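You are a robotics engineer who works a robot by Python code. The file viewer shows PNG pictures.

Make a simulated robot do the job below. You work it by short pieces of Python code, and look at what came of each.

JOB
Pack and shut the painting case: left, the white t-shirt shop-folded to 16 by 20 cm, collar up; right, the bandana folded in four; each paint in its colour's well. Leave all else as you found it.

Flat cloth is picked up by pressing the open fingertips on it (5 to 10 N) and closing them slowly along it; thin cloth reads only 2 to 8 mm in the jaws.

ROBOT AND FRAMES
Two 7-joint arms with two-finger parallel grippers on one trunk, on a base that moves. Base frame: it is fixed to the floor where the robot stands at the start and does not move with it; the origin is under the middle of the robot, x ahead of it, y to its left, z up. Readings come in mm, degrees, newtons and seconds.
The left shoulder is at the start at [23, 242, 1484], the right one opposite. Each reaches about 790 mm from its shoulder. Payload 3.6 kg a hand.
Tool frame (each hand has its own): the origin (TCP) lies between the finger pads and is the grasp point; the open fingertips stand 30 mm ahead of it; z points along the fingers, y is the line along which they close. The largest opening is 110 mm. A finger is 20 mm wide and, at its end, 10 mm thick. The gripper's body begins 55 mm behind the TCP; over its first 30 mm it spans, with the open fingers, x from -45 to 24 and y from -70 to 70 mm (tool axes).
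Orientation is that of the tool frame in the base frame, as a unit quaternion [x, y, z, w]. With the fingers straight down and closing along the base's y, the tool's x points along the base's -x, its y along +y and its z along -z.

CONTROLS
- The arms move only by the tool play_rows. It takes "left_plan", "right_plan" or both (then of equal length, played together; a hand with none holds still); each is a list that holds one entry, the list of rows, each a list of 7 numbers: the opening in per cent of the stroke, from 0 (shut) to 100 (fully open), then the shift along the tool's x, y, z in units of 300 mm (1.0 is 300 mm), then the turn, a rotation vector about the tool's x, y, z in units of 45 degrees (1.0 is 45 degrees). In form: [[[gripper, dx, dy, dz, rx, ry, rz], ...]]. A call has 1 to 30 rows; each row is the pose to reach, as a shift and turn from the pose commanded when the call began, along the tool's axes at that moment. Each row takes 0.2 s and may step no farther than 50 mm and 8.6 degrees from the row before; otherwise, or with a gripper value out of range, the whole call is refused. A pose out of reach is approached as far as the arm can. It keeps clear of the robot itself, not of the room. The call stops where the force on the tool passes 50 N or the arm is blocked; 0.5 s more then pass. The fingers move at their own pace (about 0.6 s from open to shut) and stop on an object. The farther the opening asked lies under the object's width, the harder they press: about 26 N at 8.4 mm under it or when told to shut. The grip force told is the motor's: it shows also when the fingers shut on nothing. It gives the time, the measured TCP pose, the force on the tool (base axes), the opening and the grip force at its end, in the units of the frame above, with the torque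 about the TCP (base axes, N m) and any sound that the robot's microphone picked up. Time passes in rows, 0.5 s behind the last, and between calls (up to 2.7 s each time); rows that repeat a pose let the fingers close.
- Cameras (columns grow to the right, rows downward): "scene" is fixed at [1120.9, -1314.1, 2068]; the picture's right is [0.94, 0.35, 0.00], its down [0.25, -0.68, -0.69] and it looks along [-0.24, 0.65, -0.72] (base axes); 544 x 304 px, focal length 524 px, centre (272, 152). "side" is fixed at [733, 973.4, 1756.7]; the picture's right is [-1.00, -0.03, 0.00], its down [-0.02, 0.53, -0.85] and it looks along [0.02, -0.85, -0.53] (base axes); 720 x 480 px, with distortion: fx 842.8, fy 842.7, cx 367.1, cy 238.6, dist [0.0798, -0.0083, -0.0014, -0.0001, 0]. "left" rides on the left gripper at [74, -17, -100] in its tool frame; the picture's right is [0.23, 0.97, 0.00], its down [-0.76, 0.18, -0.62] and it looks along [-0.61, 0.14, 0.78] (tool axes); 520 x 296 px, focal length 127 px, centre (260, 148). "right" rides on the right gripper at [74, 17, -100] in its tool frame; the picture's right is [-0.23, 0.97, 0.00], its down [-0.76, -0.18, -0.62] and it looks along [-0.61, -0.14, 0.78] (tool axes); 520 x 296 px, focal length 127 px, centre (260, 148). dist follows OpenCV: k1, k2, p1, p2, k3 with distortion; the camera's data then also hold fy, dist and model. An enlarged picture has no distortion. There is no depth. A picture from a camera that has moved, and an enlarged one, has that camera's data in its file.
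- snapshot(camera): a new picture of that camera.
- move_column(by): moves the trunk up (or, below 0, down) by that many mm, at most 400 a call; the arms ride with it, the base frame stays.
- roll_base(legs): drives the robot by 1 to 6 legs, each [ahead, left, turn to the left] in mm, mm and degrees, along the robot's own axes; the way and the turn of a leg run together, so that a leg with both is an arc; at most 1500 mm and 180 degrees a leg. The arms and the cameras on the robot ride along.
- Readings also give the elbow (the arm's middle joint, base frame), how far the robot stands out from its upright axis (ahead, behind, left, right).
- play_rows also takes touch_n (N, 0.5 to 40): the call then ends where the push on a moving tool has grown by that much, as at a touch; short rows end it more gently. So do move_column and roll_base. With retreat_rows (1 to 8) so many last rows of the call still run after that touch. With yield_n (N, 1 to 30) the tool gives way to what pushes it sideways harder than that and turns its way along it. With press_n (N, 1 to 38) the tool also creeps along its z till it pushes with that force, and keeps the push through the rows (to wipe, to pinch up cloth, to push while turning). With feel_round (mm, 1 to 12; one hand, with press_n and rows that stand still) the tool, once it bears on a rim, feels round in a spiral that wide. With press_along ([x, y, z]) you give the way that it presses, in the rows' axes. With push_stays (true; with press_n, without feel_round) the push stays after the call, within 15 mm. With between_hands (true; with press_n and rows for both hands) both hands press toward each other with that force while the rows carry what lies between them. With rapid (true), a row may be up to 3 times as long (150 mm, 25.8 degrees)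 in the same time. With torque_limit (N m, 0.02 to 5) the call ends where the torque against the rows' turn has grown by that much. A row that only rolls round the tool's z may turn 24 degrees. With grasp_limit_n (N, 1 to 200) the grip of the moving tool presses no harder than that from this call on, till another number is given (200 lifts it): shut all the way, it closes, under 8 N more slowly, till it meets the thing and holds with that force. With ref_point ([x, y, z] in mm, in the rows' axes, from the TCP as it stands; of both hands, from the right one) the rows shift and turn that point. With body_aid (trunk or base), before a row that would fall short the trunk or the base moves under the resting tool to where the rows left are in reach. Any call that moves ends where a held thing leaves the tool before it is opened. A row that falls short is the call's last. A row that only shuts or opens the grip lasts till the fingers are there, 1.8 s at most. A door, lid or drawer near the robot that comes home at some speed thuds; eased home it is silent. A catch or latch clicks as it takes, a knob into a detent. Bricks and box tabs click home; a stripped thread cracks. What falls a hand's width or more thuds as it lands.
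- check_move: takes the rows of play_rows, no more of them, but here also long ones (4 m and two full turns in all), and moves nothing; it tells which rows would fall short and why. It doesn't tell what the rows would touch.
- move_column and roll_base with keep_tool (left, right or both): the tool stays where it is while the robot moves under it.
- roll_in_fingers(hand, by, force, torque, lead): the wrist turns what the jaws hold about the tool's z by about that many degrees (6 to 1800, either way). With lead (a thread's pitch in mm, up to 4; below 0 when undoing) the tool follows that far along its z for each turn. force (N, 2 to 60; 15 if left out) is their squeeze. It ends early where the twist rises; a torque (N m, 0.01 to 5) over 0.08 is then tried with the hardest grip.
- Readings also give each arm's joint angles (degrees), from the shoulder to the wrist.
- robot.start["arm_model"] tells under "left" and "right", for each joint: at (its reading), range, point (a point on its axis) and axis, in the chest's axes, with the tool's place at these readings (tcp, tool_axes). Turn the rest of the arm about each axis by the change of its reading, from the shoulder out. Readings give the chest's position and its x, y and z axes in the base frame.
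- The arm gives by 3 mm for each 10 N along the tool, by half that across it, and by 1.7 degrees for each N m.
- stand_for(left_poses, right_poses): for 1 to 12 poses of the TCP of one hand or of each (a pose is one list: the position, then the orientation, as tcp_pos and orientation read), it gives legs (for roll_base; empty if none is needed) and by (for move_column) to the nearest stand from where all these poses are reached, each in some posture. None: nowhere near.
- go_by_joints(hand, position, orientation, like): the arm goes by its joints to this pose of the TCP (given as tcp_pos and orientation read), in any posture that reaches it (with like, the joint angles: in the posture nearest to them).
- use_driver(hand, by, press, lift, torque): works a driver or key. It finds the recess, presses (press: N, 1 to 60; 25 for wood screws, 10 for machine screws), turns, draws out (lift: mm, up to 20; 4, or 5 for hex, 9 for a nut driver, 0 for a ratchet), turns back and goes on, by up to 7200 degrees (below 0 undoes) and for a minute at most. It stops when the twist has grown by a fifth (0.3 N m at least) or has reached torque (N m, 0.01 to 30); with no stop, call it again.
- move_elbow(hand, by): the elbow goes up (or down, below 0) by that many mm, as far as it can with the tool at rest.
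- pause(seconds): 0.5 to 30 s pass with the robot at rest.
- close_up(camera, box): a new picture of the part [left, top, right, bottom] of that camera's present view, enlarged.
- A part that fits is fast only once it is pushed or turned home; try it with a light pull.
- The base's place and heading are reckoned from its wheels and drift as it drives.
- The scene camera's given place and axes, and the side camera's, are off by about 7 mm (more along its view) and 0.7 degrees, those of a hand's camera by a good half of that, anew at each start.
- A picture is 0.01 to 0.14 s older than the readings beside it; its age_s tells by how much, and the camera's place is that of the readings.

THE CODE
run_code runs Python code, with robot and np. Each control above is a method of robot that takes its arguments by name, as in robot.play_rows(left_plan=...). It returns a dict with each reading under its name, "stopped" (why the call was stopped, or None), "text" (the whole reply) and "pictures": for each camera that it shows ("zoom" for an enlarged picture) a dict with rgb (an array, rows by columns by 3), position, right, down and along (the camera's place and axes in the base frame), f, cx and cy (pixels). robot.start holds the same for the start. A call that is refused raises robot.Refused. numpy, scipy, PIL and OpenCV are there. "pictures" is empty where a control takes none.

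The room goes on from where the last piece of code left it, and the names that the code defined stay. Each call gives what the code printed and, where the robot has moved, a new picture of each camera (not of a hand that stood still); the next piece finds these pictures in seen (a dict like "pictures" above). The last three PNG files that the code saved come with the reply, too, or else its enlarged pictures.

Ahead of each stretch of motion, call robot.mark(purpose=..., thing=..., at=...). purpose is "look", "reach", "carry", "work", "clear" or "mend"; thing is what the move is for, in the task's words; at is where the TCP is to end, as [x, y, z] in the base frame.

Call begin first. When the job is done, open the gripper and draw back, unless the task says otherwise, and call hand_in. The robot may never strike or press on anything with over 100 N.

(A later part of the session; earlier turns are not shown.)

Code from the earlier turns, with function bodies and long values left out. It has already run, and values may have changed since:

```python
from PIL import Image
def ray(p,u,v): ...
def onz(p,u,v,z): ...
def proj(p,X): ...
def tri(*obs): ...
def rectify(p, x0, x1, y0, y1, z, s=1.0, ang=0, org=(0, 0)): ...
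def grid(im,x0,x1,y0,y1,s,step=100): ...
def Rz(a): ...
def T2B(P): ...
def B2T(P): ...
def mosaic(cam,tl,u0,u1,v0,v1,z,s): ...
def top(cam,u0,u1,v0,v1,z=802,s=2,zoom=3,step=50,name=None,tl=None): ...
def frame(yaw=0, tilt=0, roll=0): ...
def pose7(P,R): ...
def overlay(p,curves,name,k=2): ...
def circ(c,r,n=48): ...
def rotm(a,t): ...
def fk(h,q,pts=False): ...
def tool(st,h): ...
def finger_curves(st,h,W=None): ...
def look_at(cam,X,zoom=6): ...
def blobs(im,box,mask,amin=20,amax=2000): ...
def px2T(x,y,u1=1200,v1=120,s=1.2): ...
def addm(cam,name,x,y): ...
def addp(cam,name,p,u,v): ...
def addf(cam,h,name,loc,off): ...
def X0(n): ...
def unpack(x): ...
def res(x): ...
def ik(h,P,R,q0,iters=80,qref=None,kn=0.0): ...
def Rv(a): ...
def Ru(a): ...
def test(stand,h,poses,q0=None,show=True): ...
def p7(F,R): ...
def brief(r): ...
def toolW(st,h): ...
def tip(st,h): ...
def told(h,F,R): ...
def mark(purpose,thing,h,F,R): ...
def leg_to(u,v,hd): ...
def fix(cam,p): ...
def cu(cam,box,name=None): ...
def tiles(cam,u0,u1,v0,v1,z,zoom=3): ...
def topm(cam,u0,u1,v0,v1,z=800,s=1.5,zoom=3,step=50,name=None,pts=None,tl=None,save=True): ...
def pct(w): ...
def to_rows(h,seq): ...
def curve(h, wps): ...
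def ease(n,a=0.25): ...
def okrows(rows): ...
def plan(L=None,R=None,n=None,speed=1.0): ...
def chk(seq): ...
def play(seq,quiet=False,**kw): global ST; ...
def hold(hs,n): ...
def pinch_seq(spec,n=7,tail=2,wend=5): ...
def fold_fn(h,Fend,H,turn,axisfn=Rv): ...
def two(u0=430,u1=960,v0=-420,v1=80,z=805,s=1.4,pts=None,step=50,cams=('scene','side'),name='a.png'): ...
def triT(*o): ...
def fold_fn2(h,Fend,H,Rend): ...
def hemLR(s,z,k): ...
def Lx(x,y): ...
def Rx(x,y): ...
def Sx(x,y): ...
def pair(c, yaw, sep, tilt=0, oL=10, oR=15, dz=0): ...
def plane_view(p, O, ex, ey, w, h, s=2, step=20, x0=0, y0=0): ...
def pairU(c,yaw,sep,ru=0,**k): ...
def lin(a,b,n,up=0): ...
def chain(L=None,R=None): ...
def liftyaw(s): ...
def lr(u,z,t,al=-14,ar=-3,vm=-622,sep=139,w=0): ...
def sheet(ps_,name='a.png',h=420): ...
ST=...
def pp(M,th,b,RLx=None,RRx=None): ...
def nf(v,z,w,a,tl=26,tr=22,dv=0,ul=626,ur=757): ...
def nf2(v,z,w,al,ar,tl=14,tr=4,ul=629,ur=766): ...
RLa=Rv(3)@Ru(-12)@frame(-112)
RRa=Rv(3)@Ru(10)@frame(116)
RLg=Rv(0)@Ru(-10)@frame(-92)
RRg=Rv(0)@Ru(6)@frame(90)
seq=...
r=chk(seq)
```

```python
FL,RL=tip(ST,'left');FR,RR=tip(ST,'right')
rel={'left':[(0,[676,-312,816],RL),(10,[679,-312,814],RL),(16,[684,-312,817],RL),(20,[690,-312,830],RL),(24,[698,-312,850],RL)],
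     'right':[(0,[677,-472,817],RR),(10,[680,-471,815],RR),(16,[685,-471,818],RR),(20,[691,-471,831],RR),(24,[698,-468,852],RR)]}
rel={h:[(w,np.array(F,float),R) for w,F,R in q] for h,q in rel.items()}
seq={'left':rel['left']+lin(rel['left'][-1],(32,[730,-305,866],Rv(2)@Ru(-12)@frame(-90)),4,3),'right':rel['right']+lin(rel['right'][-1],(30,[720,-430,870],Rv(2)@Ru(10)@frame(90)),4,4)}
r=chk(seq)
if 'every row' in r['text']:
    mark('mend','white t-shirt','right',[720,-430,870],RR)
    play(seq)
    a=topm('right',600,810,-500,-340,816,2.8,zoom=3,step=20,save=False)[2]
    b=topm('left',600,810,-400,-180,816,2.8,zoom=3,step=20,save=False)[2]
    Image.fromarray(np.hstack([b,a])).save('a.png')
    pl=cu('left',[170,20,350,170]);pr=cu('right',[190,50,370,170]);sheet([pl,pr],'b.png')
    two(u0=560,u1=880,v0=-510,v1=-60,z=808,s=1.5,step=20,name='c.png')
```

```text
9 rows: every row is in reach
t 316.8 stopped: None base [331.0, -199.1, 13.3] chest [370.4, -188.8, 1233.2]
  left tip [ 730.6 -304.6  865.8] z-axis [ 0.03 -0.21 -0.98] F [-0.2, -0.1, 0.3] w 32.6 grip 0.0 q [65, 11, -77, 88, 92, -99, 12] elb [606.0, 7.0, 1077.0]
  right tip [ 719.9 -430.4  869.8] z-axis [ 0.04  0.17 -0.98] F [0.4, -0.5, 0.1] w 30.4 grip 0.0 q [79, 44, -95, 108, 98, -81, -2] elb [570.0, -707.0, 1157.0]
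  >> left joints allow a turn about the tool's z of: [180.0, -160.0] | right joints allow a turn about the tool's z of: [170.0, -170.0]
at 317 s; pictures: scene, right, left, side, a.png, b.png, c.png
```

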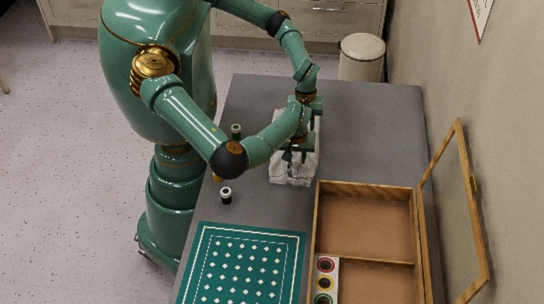

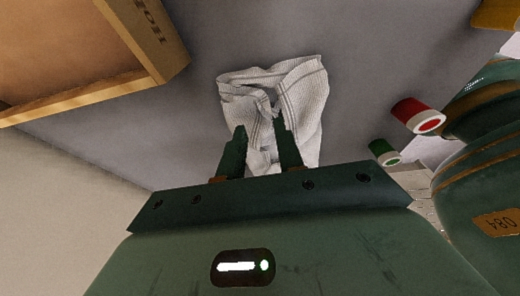

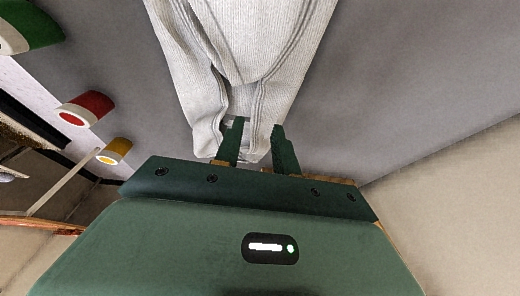

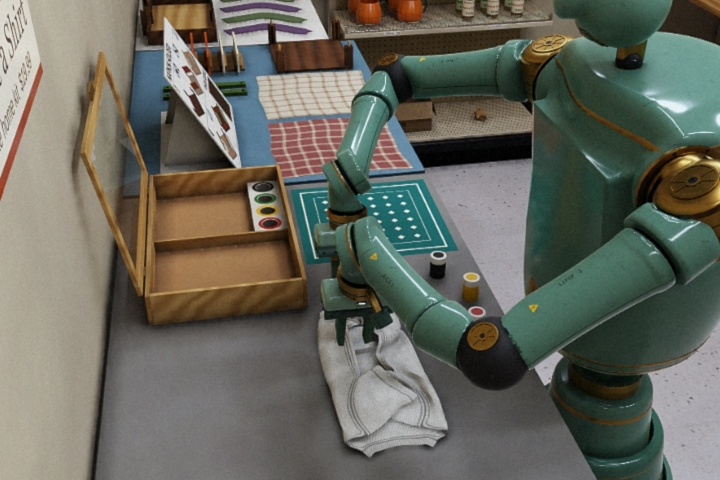

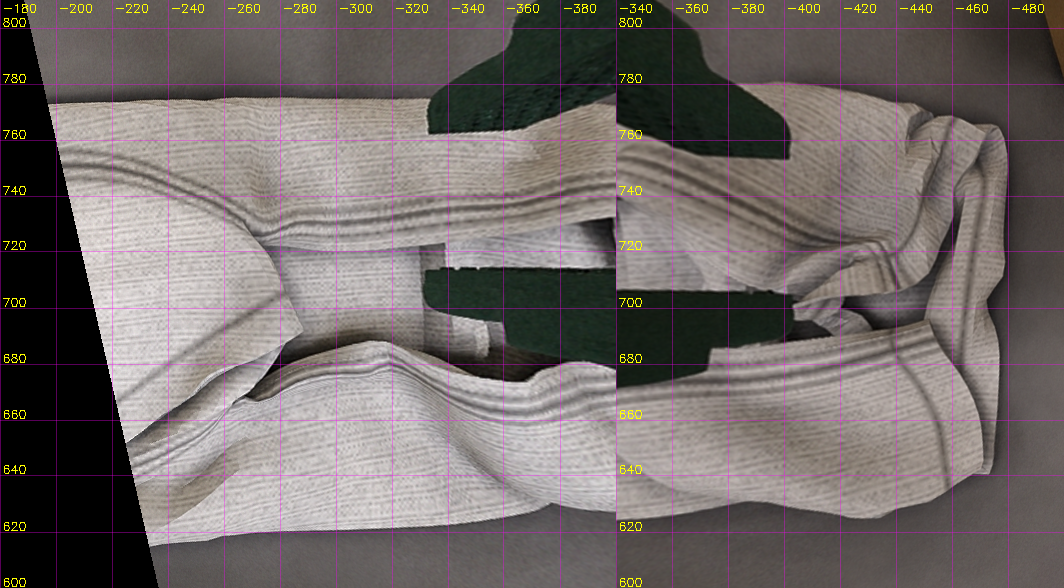

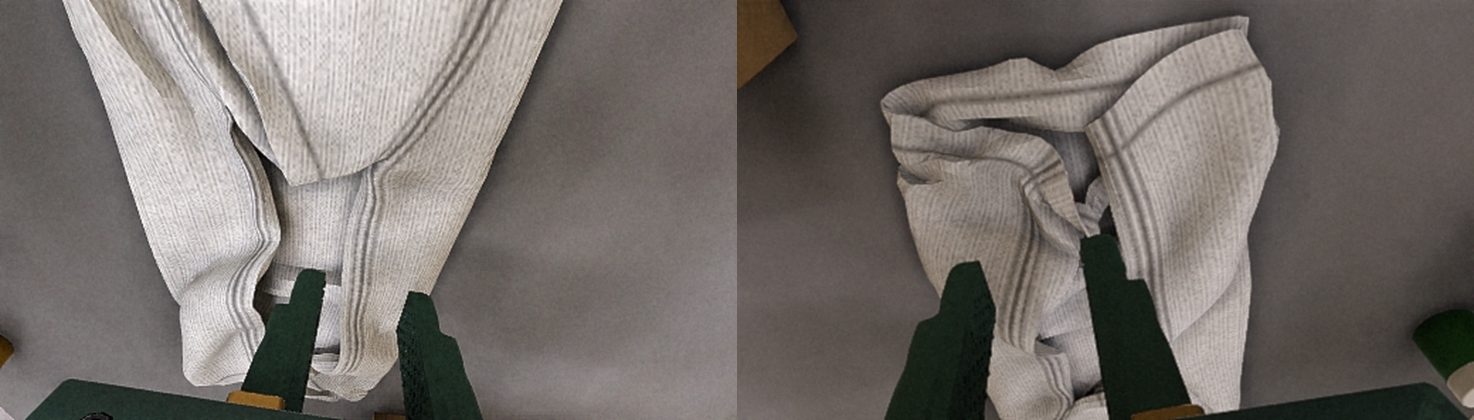

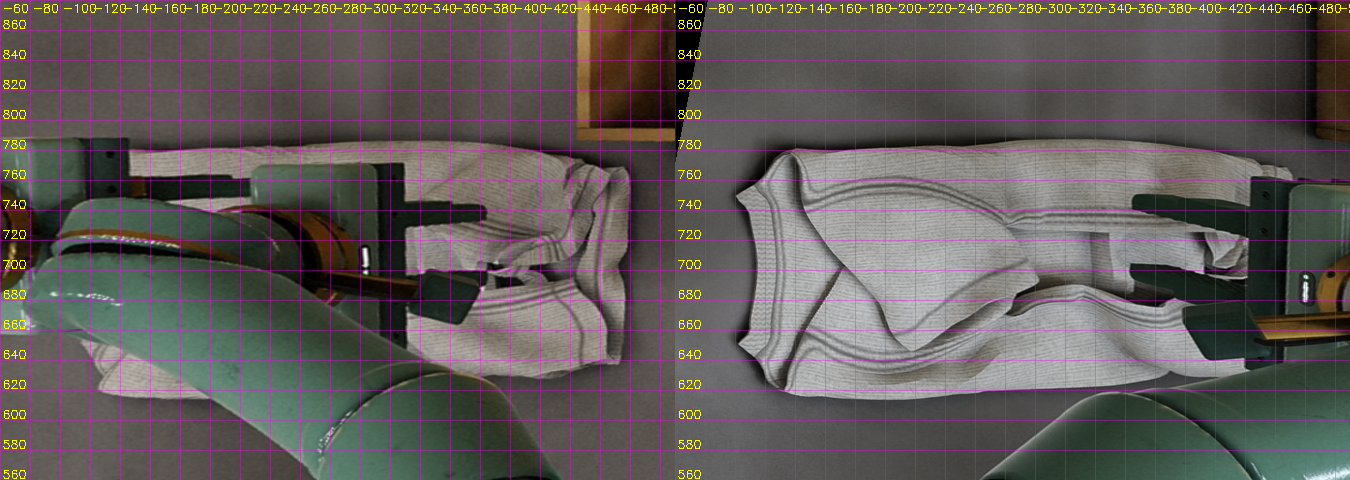

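```python
RLg=Rv(2)@Ru(-10)@frame(-90);RRg=Rv(2)@Ru(8)@frame(88)
seq=plan(L=[(32,[731,-303,807],RLg)],R=[(28,[718,-433,845],RRg),(28,[717,-434,814],RRg)],n=6)
r=chk(seq)
if 'every row' in r['text']:
    mark('mend','white t-shirt','right',[717,-434,814],RRg)
    play(seq,quiet=True)
    play(pinch_seq({'left':[.6,0,0],'right':[0,0,0]},n=4,tail=2))
    pl=cu('left',[190,60,330,170]);pr=cu('right',[190,60,330,170]);sheet([pl,pr],'b.png')
```

```text
6 rows: every row is in reach
t 319.6 stopped: None base [331.0, -199.1, 13.3] chest [370.3, -188.6, 1233.2]
  left tip [ 738.8 -302.2  807.5] z-axis [ 0.03 -0.17 -0.98] F [-0.5, 0.3, 1.2] w 2.2 grip 21.2 q [61, 8, -79, 79, 84, -93, 4] elb [594.0, -9.0, 1054.0]
  right tip [ 717.2 -434.1  813.9] z-axis [ 0.03  0.14 -0.99] F [0.4, -0.6, 0.0] w 1.5 grip 21.6 q [74, 42, -98, 103, 91, -76, -2] elb [571.0, -695.0, 1133.0]
  >> left joints allow a turn about the tool's z of: [170.0, -170.0] | right joints allow a turn about the tool's z of: [170.0, -170.0]
at 320 s; pictures: scene, right, left, side, b.png
```

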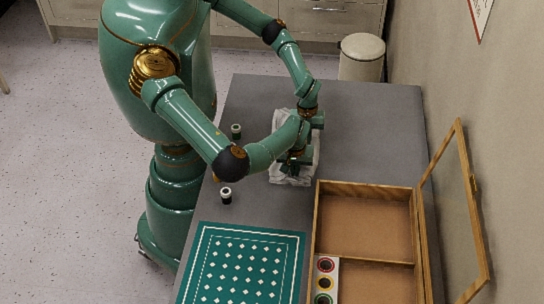

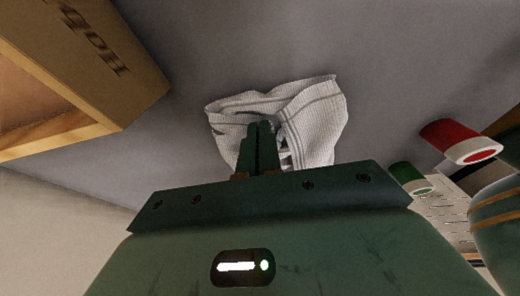

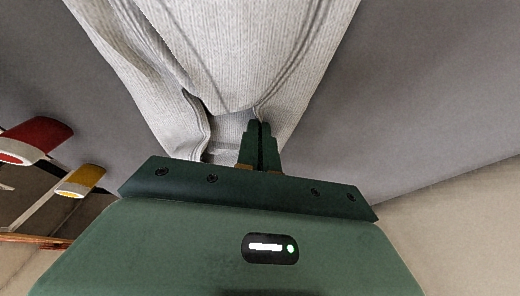

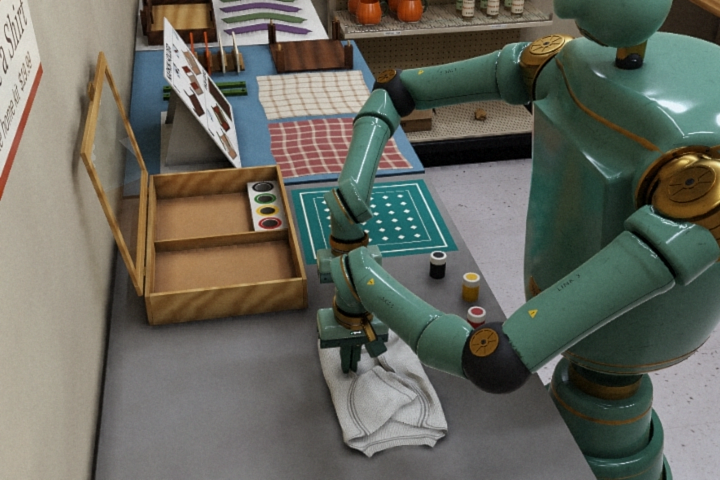

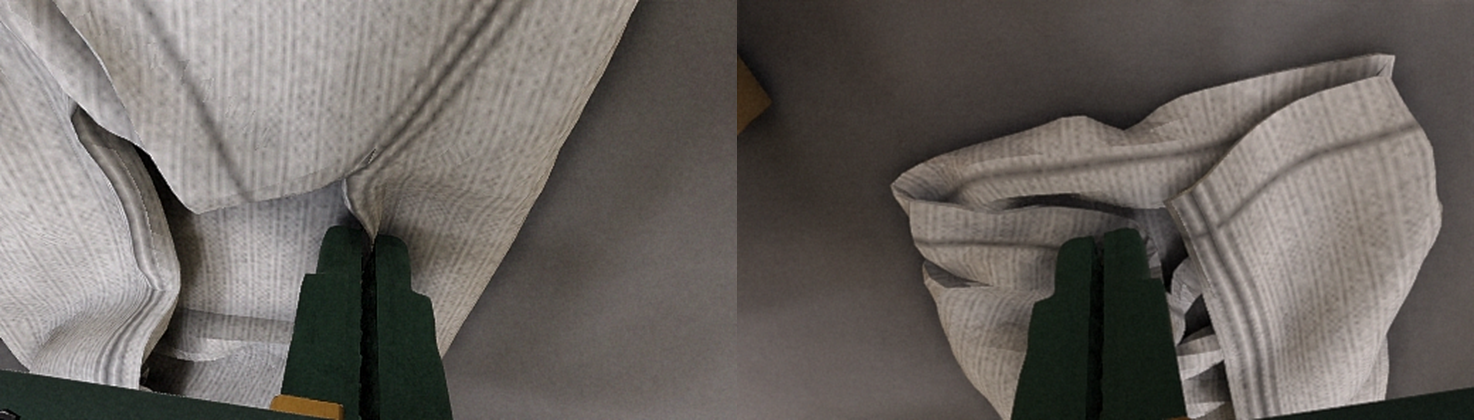

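```python
RLg=Rv(4)@Ru(-10)@frame(-90);RRg=Rv(4)@Ru(6)@frame(90)
seq=plan(L=[(0,[731,-300,824],RLg),(0,[710,-298,826],RLg)],R=[(0,[722,-458,834],RRg),(0,[716,-477,828],RRg)],n=8)
r=chk(seq)
if 'every row' in r['text']:
    mark('mend','white t-shirt','right',[716,-477,828],RRg)
    play(seq)
    two(u0=560,u1=880,v0=-510,v1=-60,z=808,s=1.5,step=20)
    pl=cu('left',[150,0,370,170]);pr=cu('right',[150,40,370,190]);sheet([pl,pr],'b.png')
```

```text
8 rows: every row is in reach
t 323.9 stopped: None base [331.0, -199.1, 13.3] chest [370.3, -188.8, 1233.2]
  left tip [ 709.9 -298.7  825.3] z-axis [ 0.07 -0.18 -0.98] F [0.3, -0.7, 0.3] w 2.2 grip 20.8 q [61, 12, -80, 90, 84, -96, 14] elb [592.0, 11.0, 1055.0]
  right tip [ 715.7 -476.4  827.8] z-axis [ 0.07  0.1  -0.99] F [0.2, 0.3, 0.0] w 1.5 grip 21.6 q [76, 48, -98, 107, 90, -77, -5] elb [550.0, -723.0, 1146.0]
  >> left joints allow a turn about the tool's z of: [180.0, -160.0] | right joints allow a turn about the tool's z of: [170.0, -160.0]
at 325 s; pictures: scene, right, left, side, a.png, b.png
```

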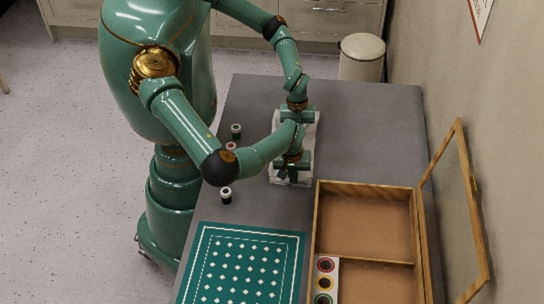

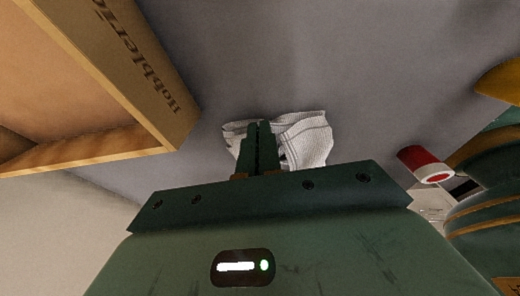

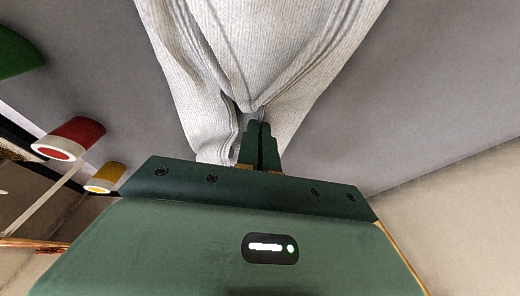

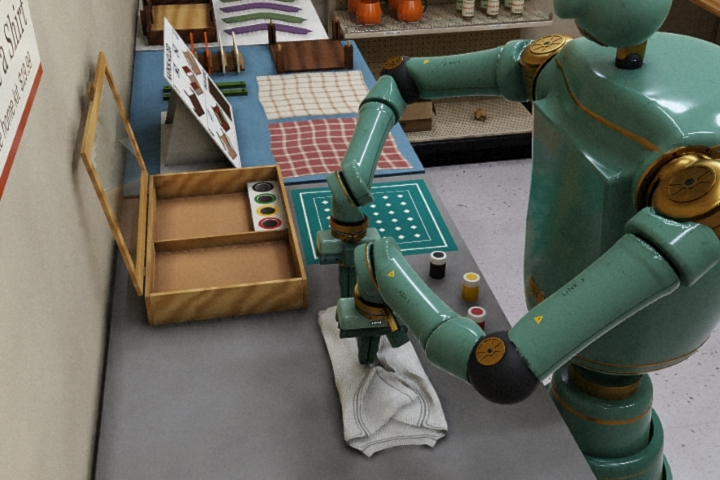

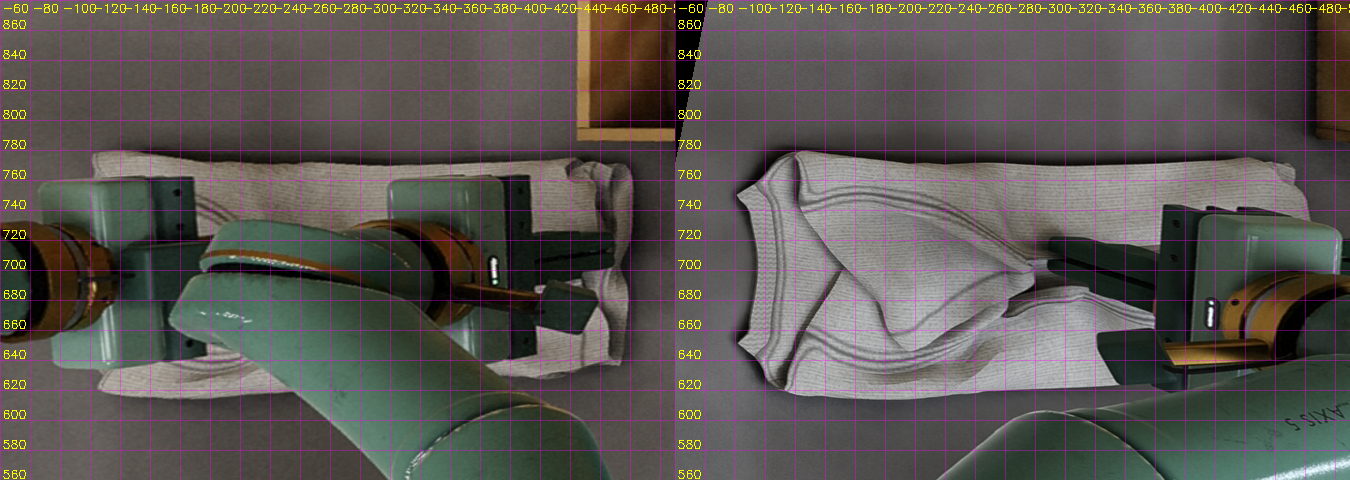

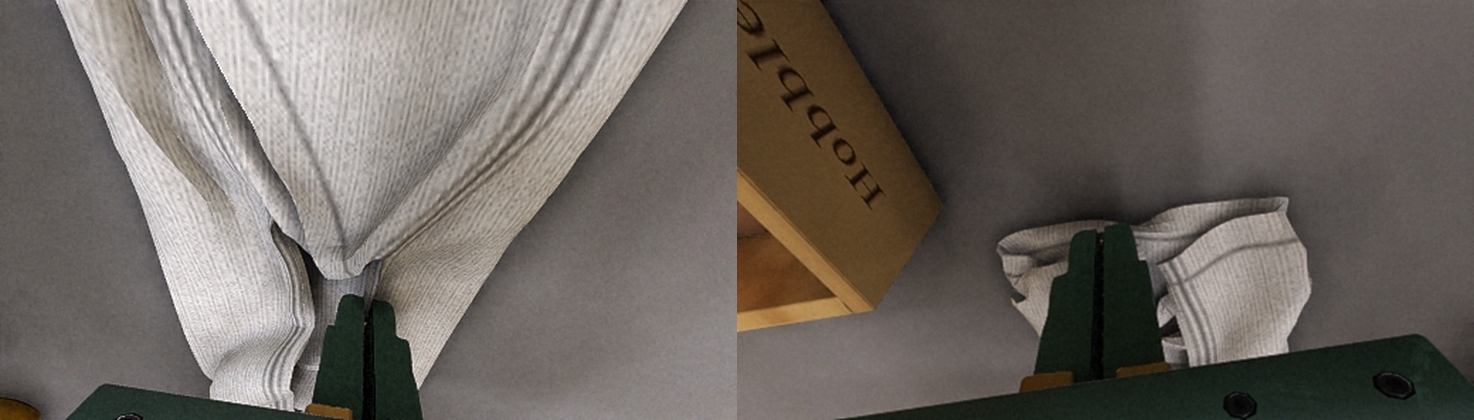

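```python
FL,RL=tip(ST,'left');FR,RR=tip(ST,'right')
rel={'left':[(0,[706,-299,817],RL),(10,[703,-299,815],RL),(16,[699,-299,818],RL),(20,[696,-299,832],RL),(30,[695,-298,852],RL)],
     'right':[(0,[713,-474,818],RR),(10,[710,-473,816],RR),(16,[705,-473,819],RR),(20,[700,-473,832],RR),(24,[694,-472,853],RR)]}
rel={h:[(w,np.array(F,float),R) for w,F,R in q] for h,q in rel.items()}
RLp=Ru(-14)@frame(-90);RRg=Rv(2)@Ru(5)@frame(176)
seq={'left':rel['left']+lin(rel['left'][-1],(96,[696,-285,856],RLp),13,3),'right':rel['right']+lin(rel['right'][-1],(36,[644,-464,860],RRg),13,8)}
print([okrows(to_rows(h,q)) for h,q in seq.items()])
r=chk(seq)
if 'every row' in r['text']:
    mark('mend','white t-shirt','right',[644,-464,860],RRg)
    play(seq)
    a=topm('right',600,810,-500,-340,808,2.8,zoom=3,step=20,save=False)[2]
    b=topm('left',600,810,-400,-180,812,2.8,zoom=3,step=20,save=False)[2]
    Image.fromarray(np.hstack([b,a])).save('a.png')
    two(u0=560,u1=880,v0=-510,v1=-60,z=808,s=1.5,step=20,name='c.png')
```

```text
[np.True_, np.True_]
18 rows: every row is in reach
t 329.8 stopped: None base [331.0, -199.1, 13.3] chest [370.2, -188.7, 1233.5]
  left tip [ 696.6 -284.8  856.3] z-axis [ 0.01 -0.24 -0.97] F [0.0, -0.1, 0.4] w 95.7 grip 0.0 q [62, 17, -78, 97, 91, -98, 15] elb [593.0, 39.0, 1065.0]
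  right tip [ 643.7 -464.8  859.4] z-axis [ 0.03  0.09 -1.  ] F [0.3, -0.5, 0.3] w 37.0 grip 0.1 q [78, 52, -100, 124, 90, -85, -76] elb [538.0, -740.0, 1160.0]
  >> left joints allow a turn about the tool's z of: [180.0, -150.0] | right joints allow a turn about the tool's z of: [240.0, -90.0]
at 330 s; pictures: scene, right, left, side, a.png, c.png
```

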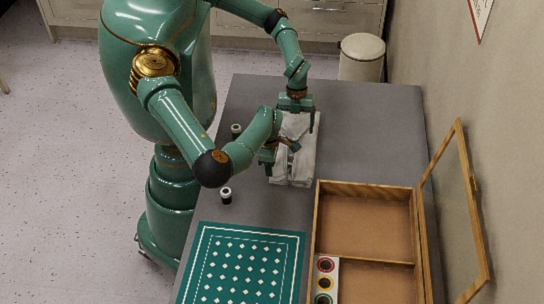

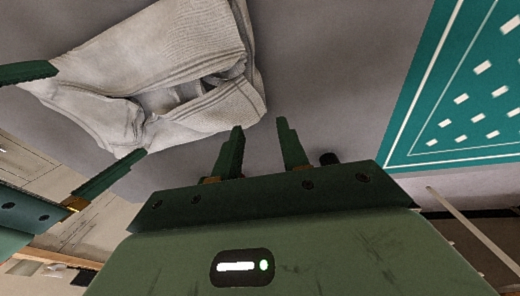

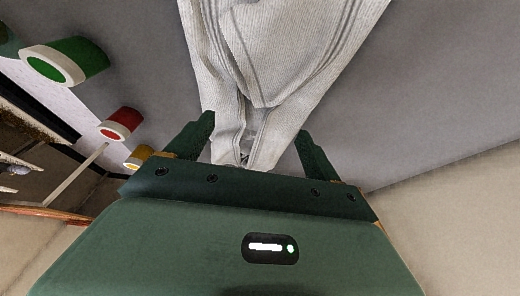

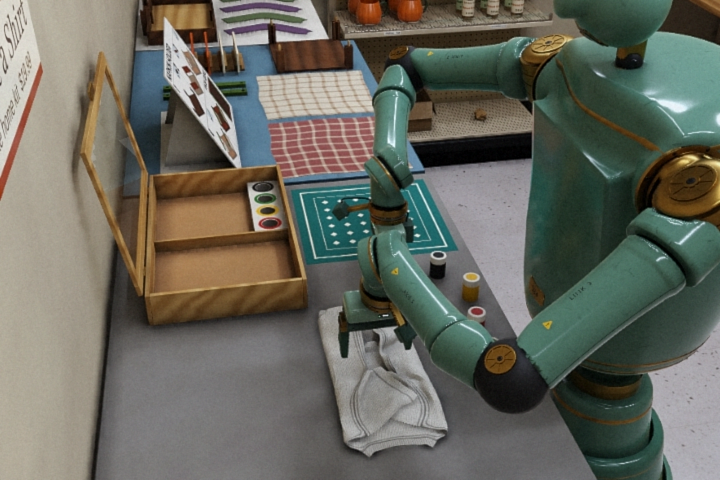

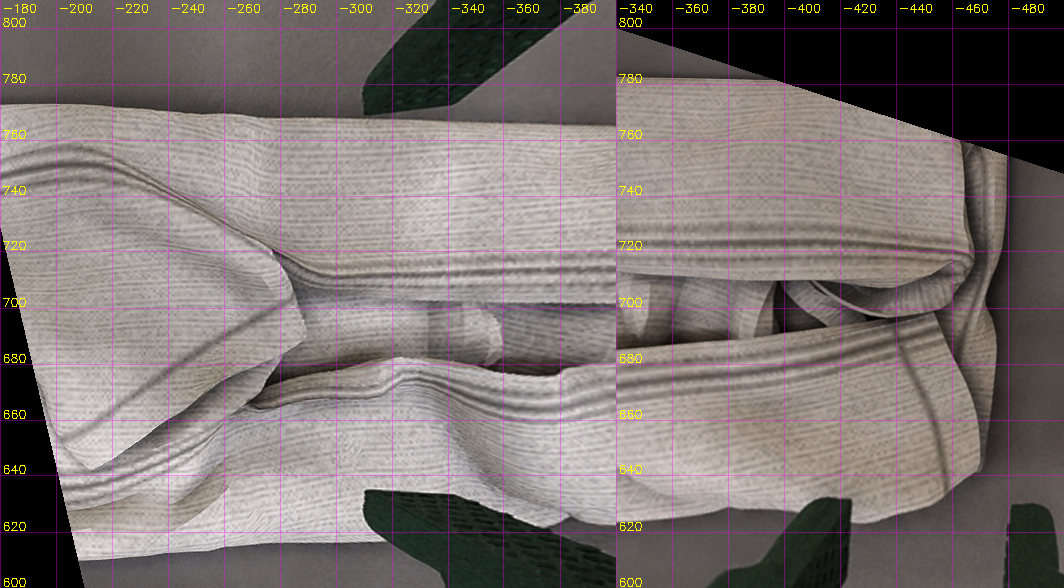

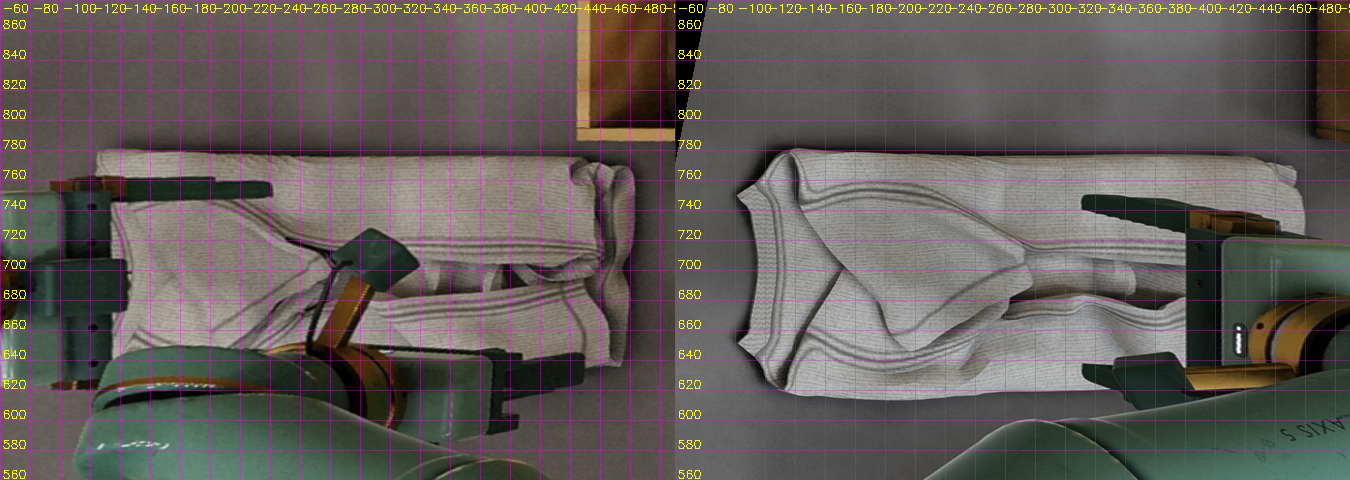

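```python
RLp=Ru(-16)@frame(-90);RRg=Rv(2)@Ru(14)@frame(180)
seq=plan(L=[(96,[697,-272,812],RLp)],R=[(26,[701,-412,858],RRg)],n=6)
r=chk(seq)
if 'every row' in r['text']:
    mark('mend','white t-shirt','left',[697,-272,805],RLp)
    play(seq,quiet=True)
    play(hold(['left'],4),press_n=7,push_stays=True)
    pr=cu('right',[190,60,330,160]);pl=cu('left',[200,90,320,180]);sheet([pl,pr],'b.png')
    a=topm('right',640,770,-490,-330,812,4,zoom=4,step=20,save=False)[2];Image.fromarray(a).save('a.png')
```

```text
6 rows: every row is in reach
t 332.5 stopped: None base [331.0, -199.1, 13.4] chest [369.7, -188.5, 1233.2]
  left tip [ 696.6 -274.6  805.7] z-axis [-0.   -0.28 -0.96] F [-1.0, 1.3, 5.3] w 95.7 grip 0.0 q [55, 19, -76, 93, 84, -90, 5] elb [569.0, 46.0, 1036.0]
  right tip [ 700.9 -411.   858.4] z-axis [ 0.04  0.24 -0.97] F [0.0, -0.9, 0.2] w 26.0 grip 0.0 q [76, 45, -94, 111, 94, -76, -91] elb [563.0, -709.0, 1145.0]
  >> left joints allow a turn about the tool's z of: [170.0, -170.0]
at 333 s; pictures: scene, right, left, side, b.png, a.png
```

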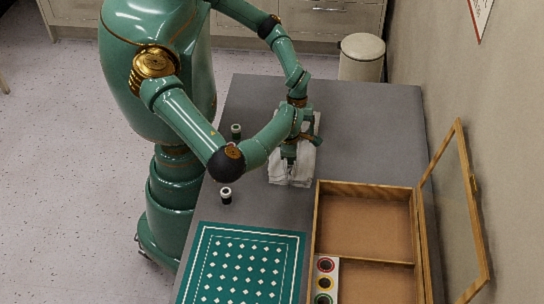

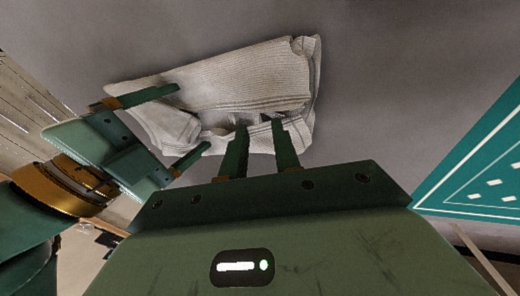

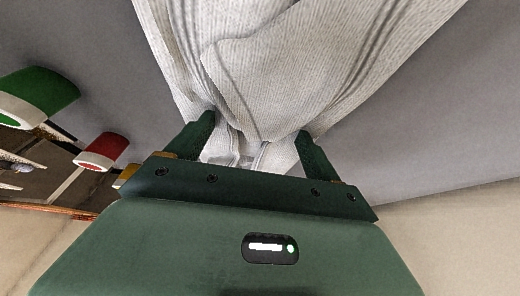

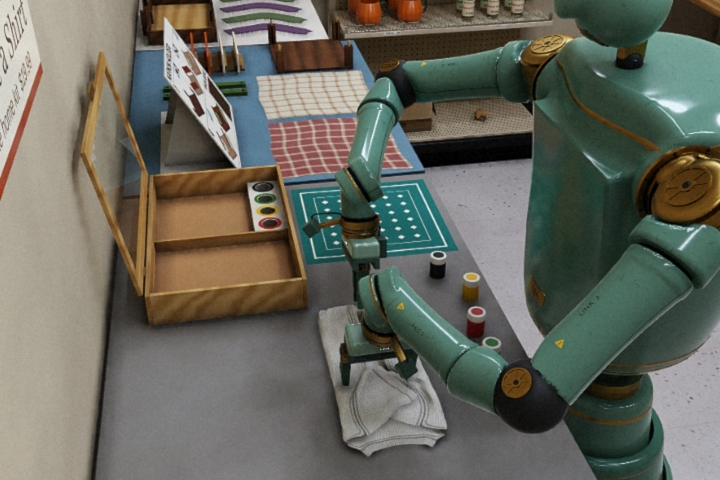

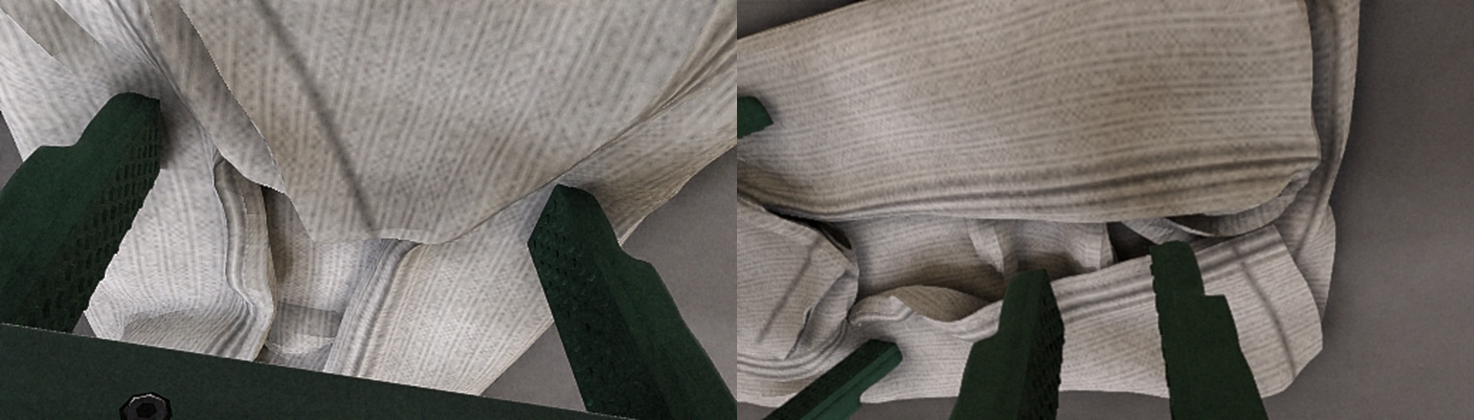

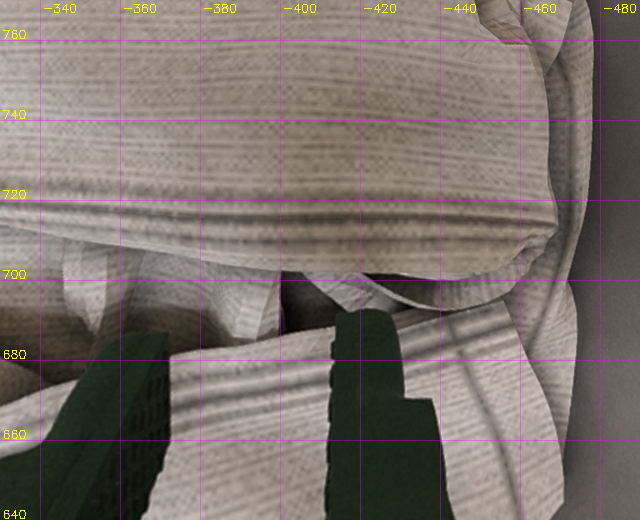

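```python
RRg=Ru(14)@frame(180)
seq=plan(R=[(0,[695,-407,840],RRg),(0,[694,-406,810],RRg)],n=6)
r=chk(seq)
if 'every row' in r['text']:
    mark('mend','white t-shirt','right',[696,-478,804],RRg)
    play(seq,quiet=True)
    F,R=tip(ST,'right')
    seq={'right':[(0,F,R)]*3+[(0,F+np.array([2,-72,0])*s,R) for s in ease(8,.2)]}
    play(seq,press_n=3)
    pr=cu('right',[150,50,350,180]);pl=cu('left',[200,90,320,180]);sheet([pl,pr],'b.png')
    two(u0=560,u1=880,v0=-510,v1=-60,z=808,s=1.5,step=20,name='c.png')
```

```text
6 rows: every row is in reach
t 336.7 stopped: None base [331.0, -199.1, 13.4] chest [369.6, -188.4, 1233.2]
  left tip [ 696.7 -275.1  805.4] z-axis [ 0.   -0.28 -0.96] F [-1.6, 0.2, 8.9] w 95.7 grip 0.1 q [55, 19, -76, 93, 84, -90, 5] elb [569.0, 46.0, 1035.0]
  right tip [ 696.2 -475.9  803.3] z-axis [-0.    0.24 -0.97] F [-0.1, 1.3, 2.4] w 0.0 grip 20.1 q [68, 52, -94, 104, 94, -69, -107] elb [529.0, -735.0, 1128.0]
  >> right joints allow a turn about the tool's z of: [280.0, -60.0]
at 337 s; pictures: scene, right, side, b.png, c.png
```

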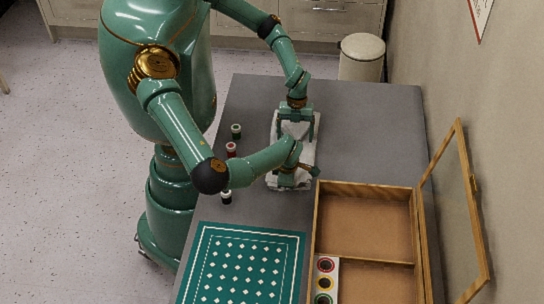

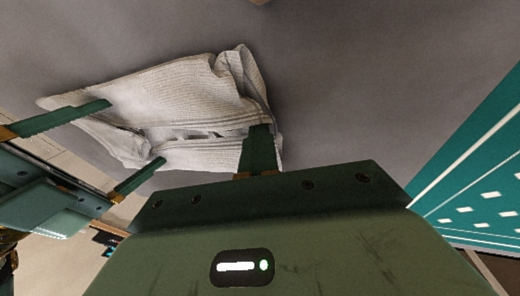

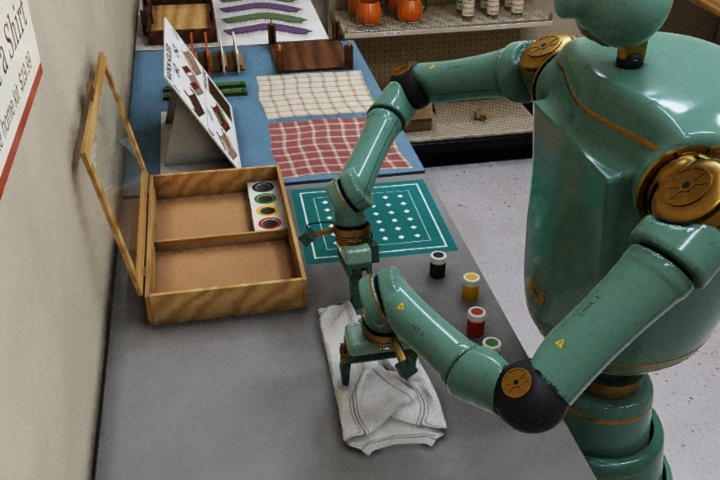

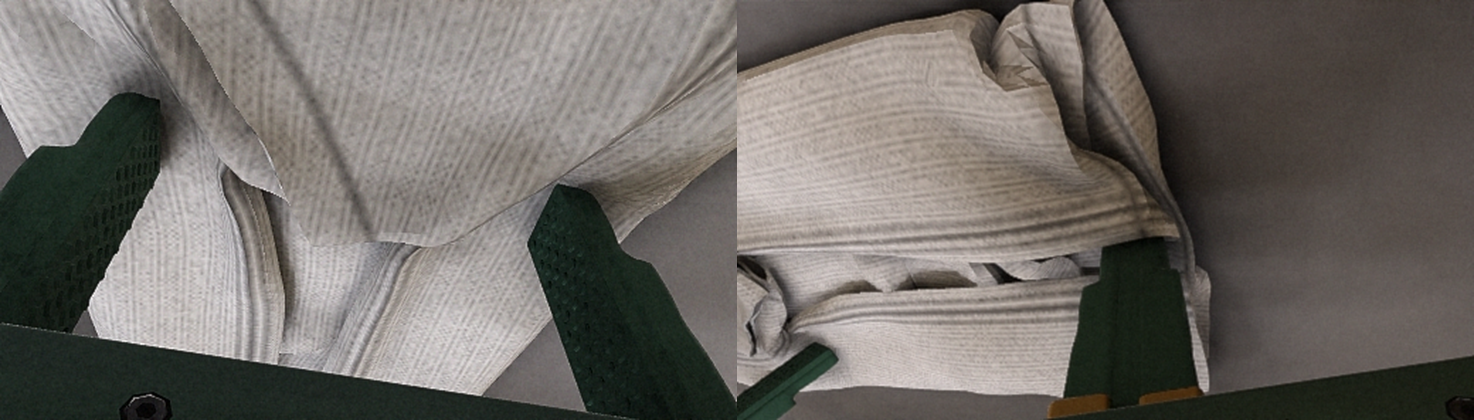

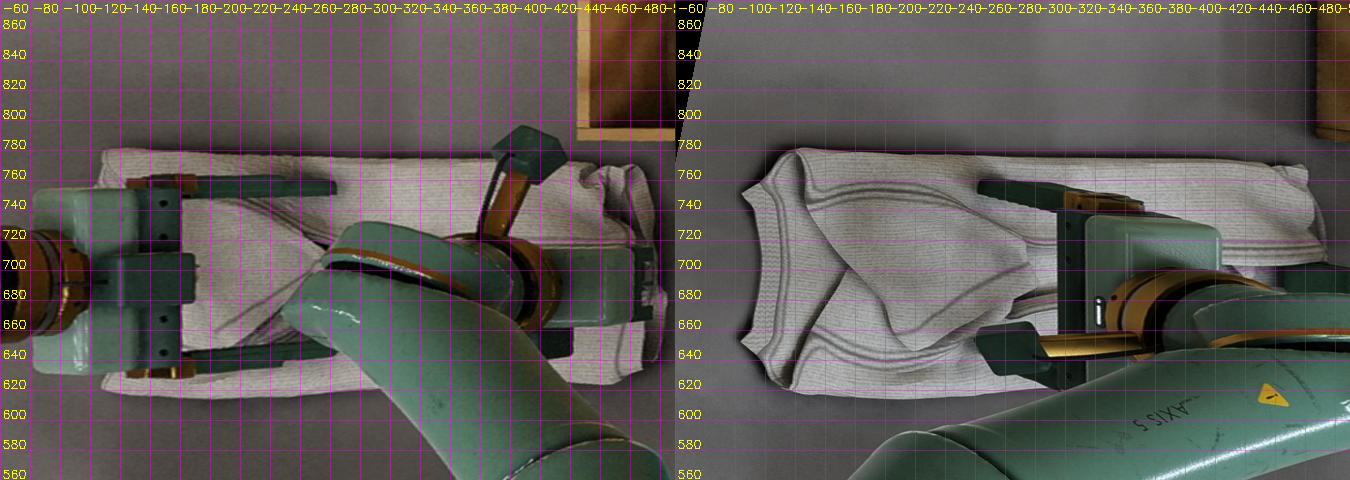

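```python
RRg=Rv(1)@Ru(3)@frame(182)
seq=plan(R=[(0,[698,-478,830],Ru(12)@frame(180)),(20,[725,-478,852],Ru(8)@frame(181)),(32,[759,-476,850],RRg)],n=7)
r=chk(seq)
if 'every row' in r['text']:
    mark('mend','white t-shirt','right',[759,-476,850],RRg)
    play(seq)
    pr=cu('right',[190,60,330,160]);pq=cu('scene',[260,155,330,197]);sheet([pr,pq],'b.png')
    a=topm('right',680,800,-510,-380,808,4,zoom=4,step=20,save=False)[2];Image.fromarray(a).save('a.png')
```

```text
7 rows: every row is in reach
t 341.9 stopped: None base [331.0, -199.1, 13.3] chest [369.7, -188.7, 1233.1]
  left tip [ 696.8 -275.1  805.4] z-axis [ 0.   -0.28 -0.96] F [-1.4, 0.9, 7.8] w 95.7 grip 0.0 q [55, 19, -76, 93, 84, -90, 5] elb [569.0, 46.0, 1035.0]
  right tip [ 759.2 -476.7  849.2] z-axis [ 0.02  0.05 -1.  ] F [0.3, -0.2, 0.2] w 32.8 grip 0.0 q [78, 42, -94, 96, 100, -86, -101] elb [576.0, -697.0, 1153.0]
  >> right joints allow a turn about the tool's z of: [280.0, -70.0]
at 342 s; pictures: scene, right, side, b.png, a.png
```

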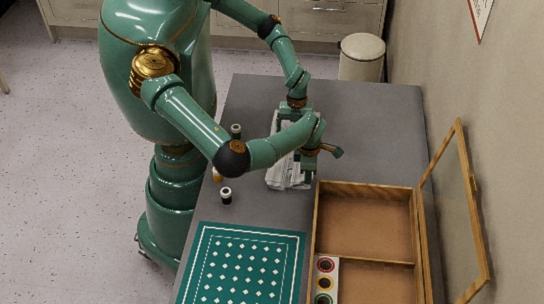

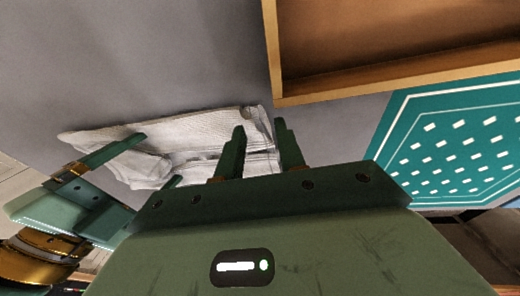

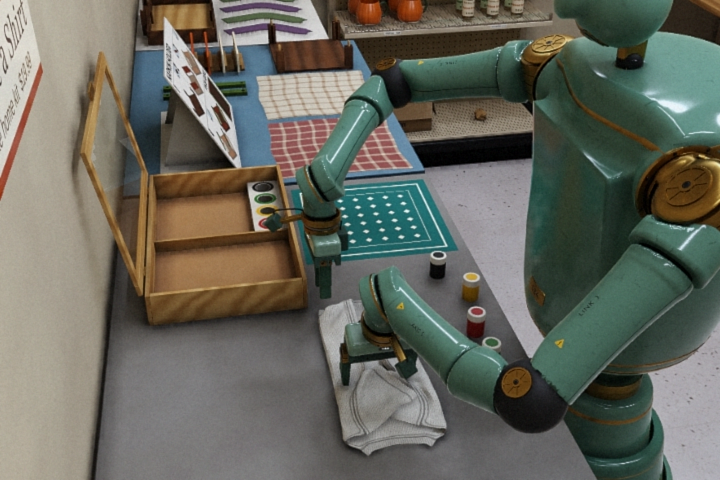

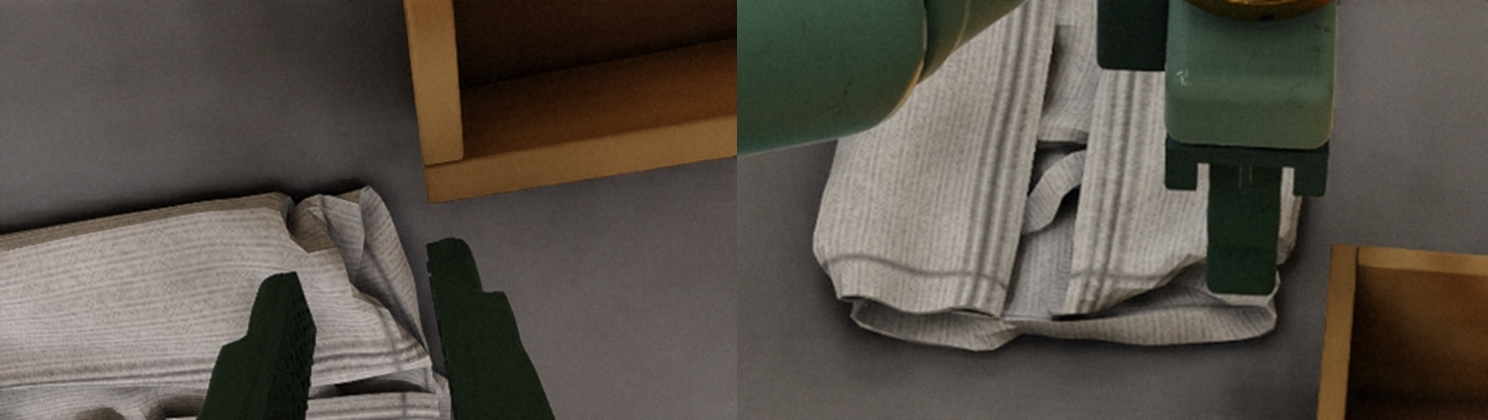

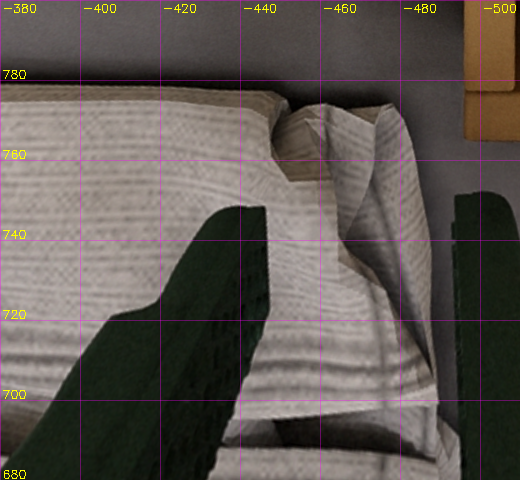

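```python
seq=plan(R=[(28,[762,-475,808],RRg)],n=4)
r=chk(seq)
if 'every row' in r['text']:
    mark('mend','white t-shirt','right',[762,-475,803],RRg)
    play(seq,quiet=True)
    play(hold(['right'],4),press_n=6,quiet=True)
    play(pinch_seq({'right':[0,.6,0]},n=5,tail=1),press_n=6)
    if ST['right_gripper_width']>1:
        F,R=tip(ST,'right')
        play(plan(R=[(0,F+[0,-6,7],R),(0,F+[-1,-22,9],Ru(-4)@frame(182))],n=5))
    pr=cu('right',[130,40,330,180]);pq=cu('scene',[260,155,330,197]);sheet([pr,pq],'b.png')
```

```text
4 rows: every row is in reach
t 345.7 stopped: None base [331.0, -199.1, 13.3] chest [369.3, -188.6, 1233.2]
  left tip [ 696.7 -275.1  805.4] z-axis [ 0.   -0.28 -0.96] F [-1.0, 0.4, 7.6] w 95.7 grip 0.0 q [55, 19, -76, 93, 84, -90, 5] elb [569.0, 46.0, 1035.0]
  right tip [ 761.7 -466.8  802.7] z-axis [ 0.02  0.05 -1.  ] F [-0.1, -1.5, 6.0] w 2.6 grip 26.4 q [73, 38, -95, 90, 95, -81, -103] elb [579.0, -680.0, 1126.0]
  >> right joints allow a turn about the tool's z of: [280.0, -70.0]
t 347.2 stopped: None base [331.0, -199.1, 13.3] chest [369.7, -188.5, 1233.1]
  left tip [ 696.7 -275.4  805.2] z-axis [ 0.   -0.28 -0.96] F [-1.1, 0.4, 7.5] w 95.7 grip 0.0 q [55, 19, -76, 93, 84, -90, 5] elb [569.0, 46.0, 1035.0]
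  right tip [ 761.  -488.7  809.9] z-axis [-0.   -0.07 -1.  ] F [-0.1, 0.6, 0.0] w 2.6 grip 26.4 q [76, 37, -97, 89, 97, -88, -100] elb [585.0, -676.0, 1136.0]
  >> right joints allow a turn about the tool's z of: [270.0, -70.0]
at 347 s; pictures: scene, right, side, b.png
```

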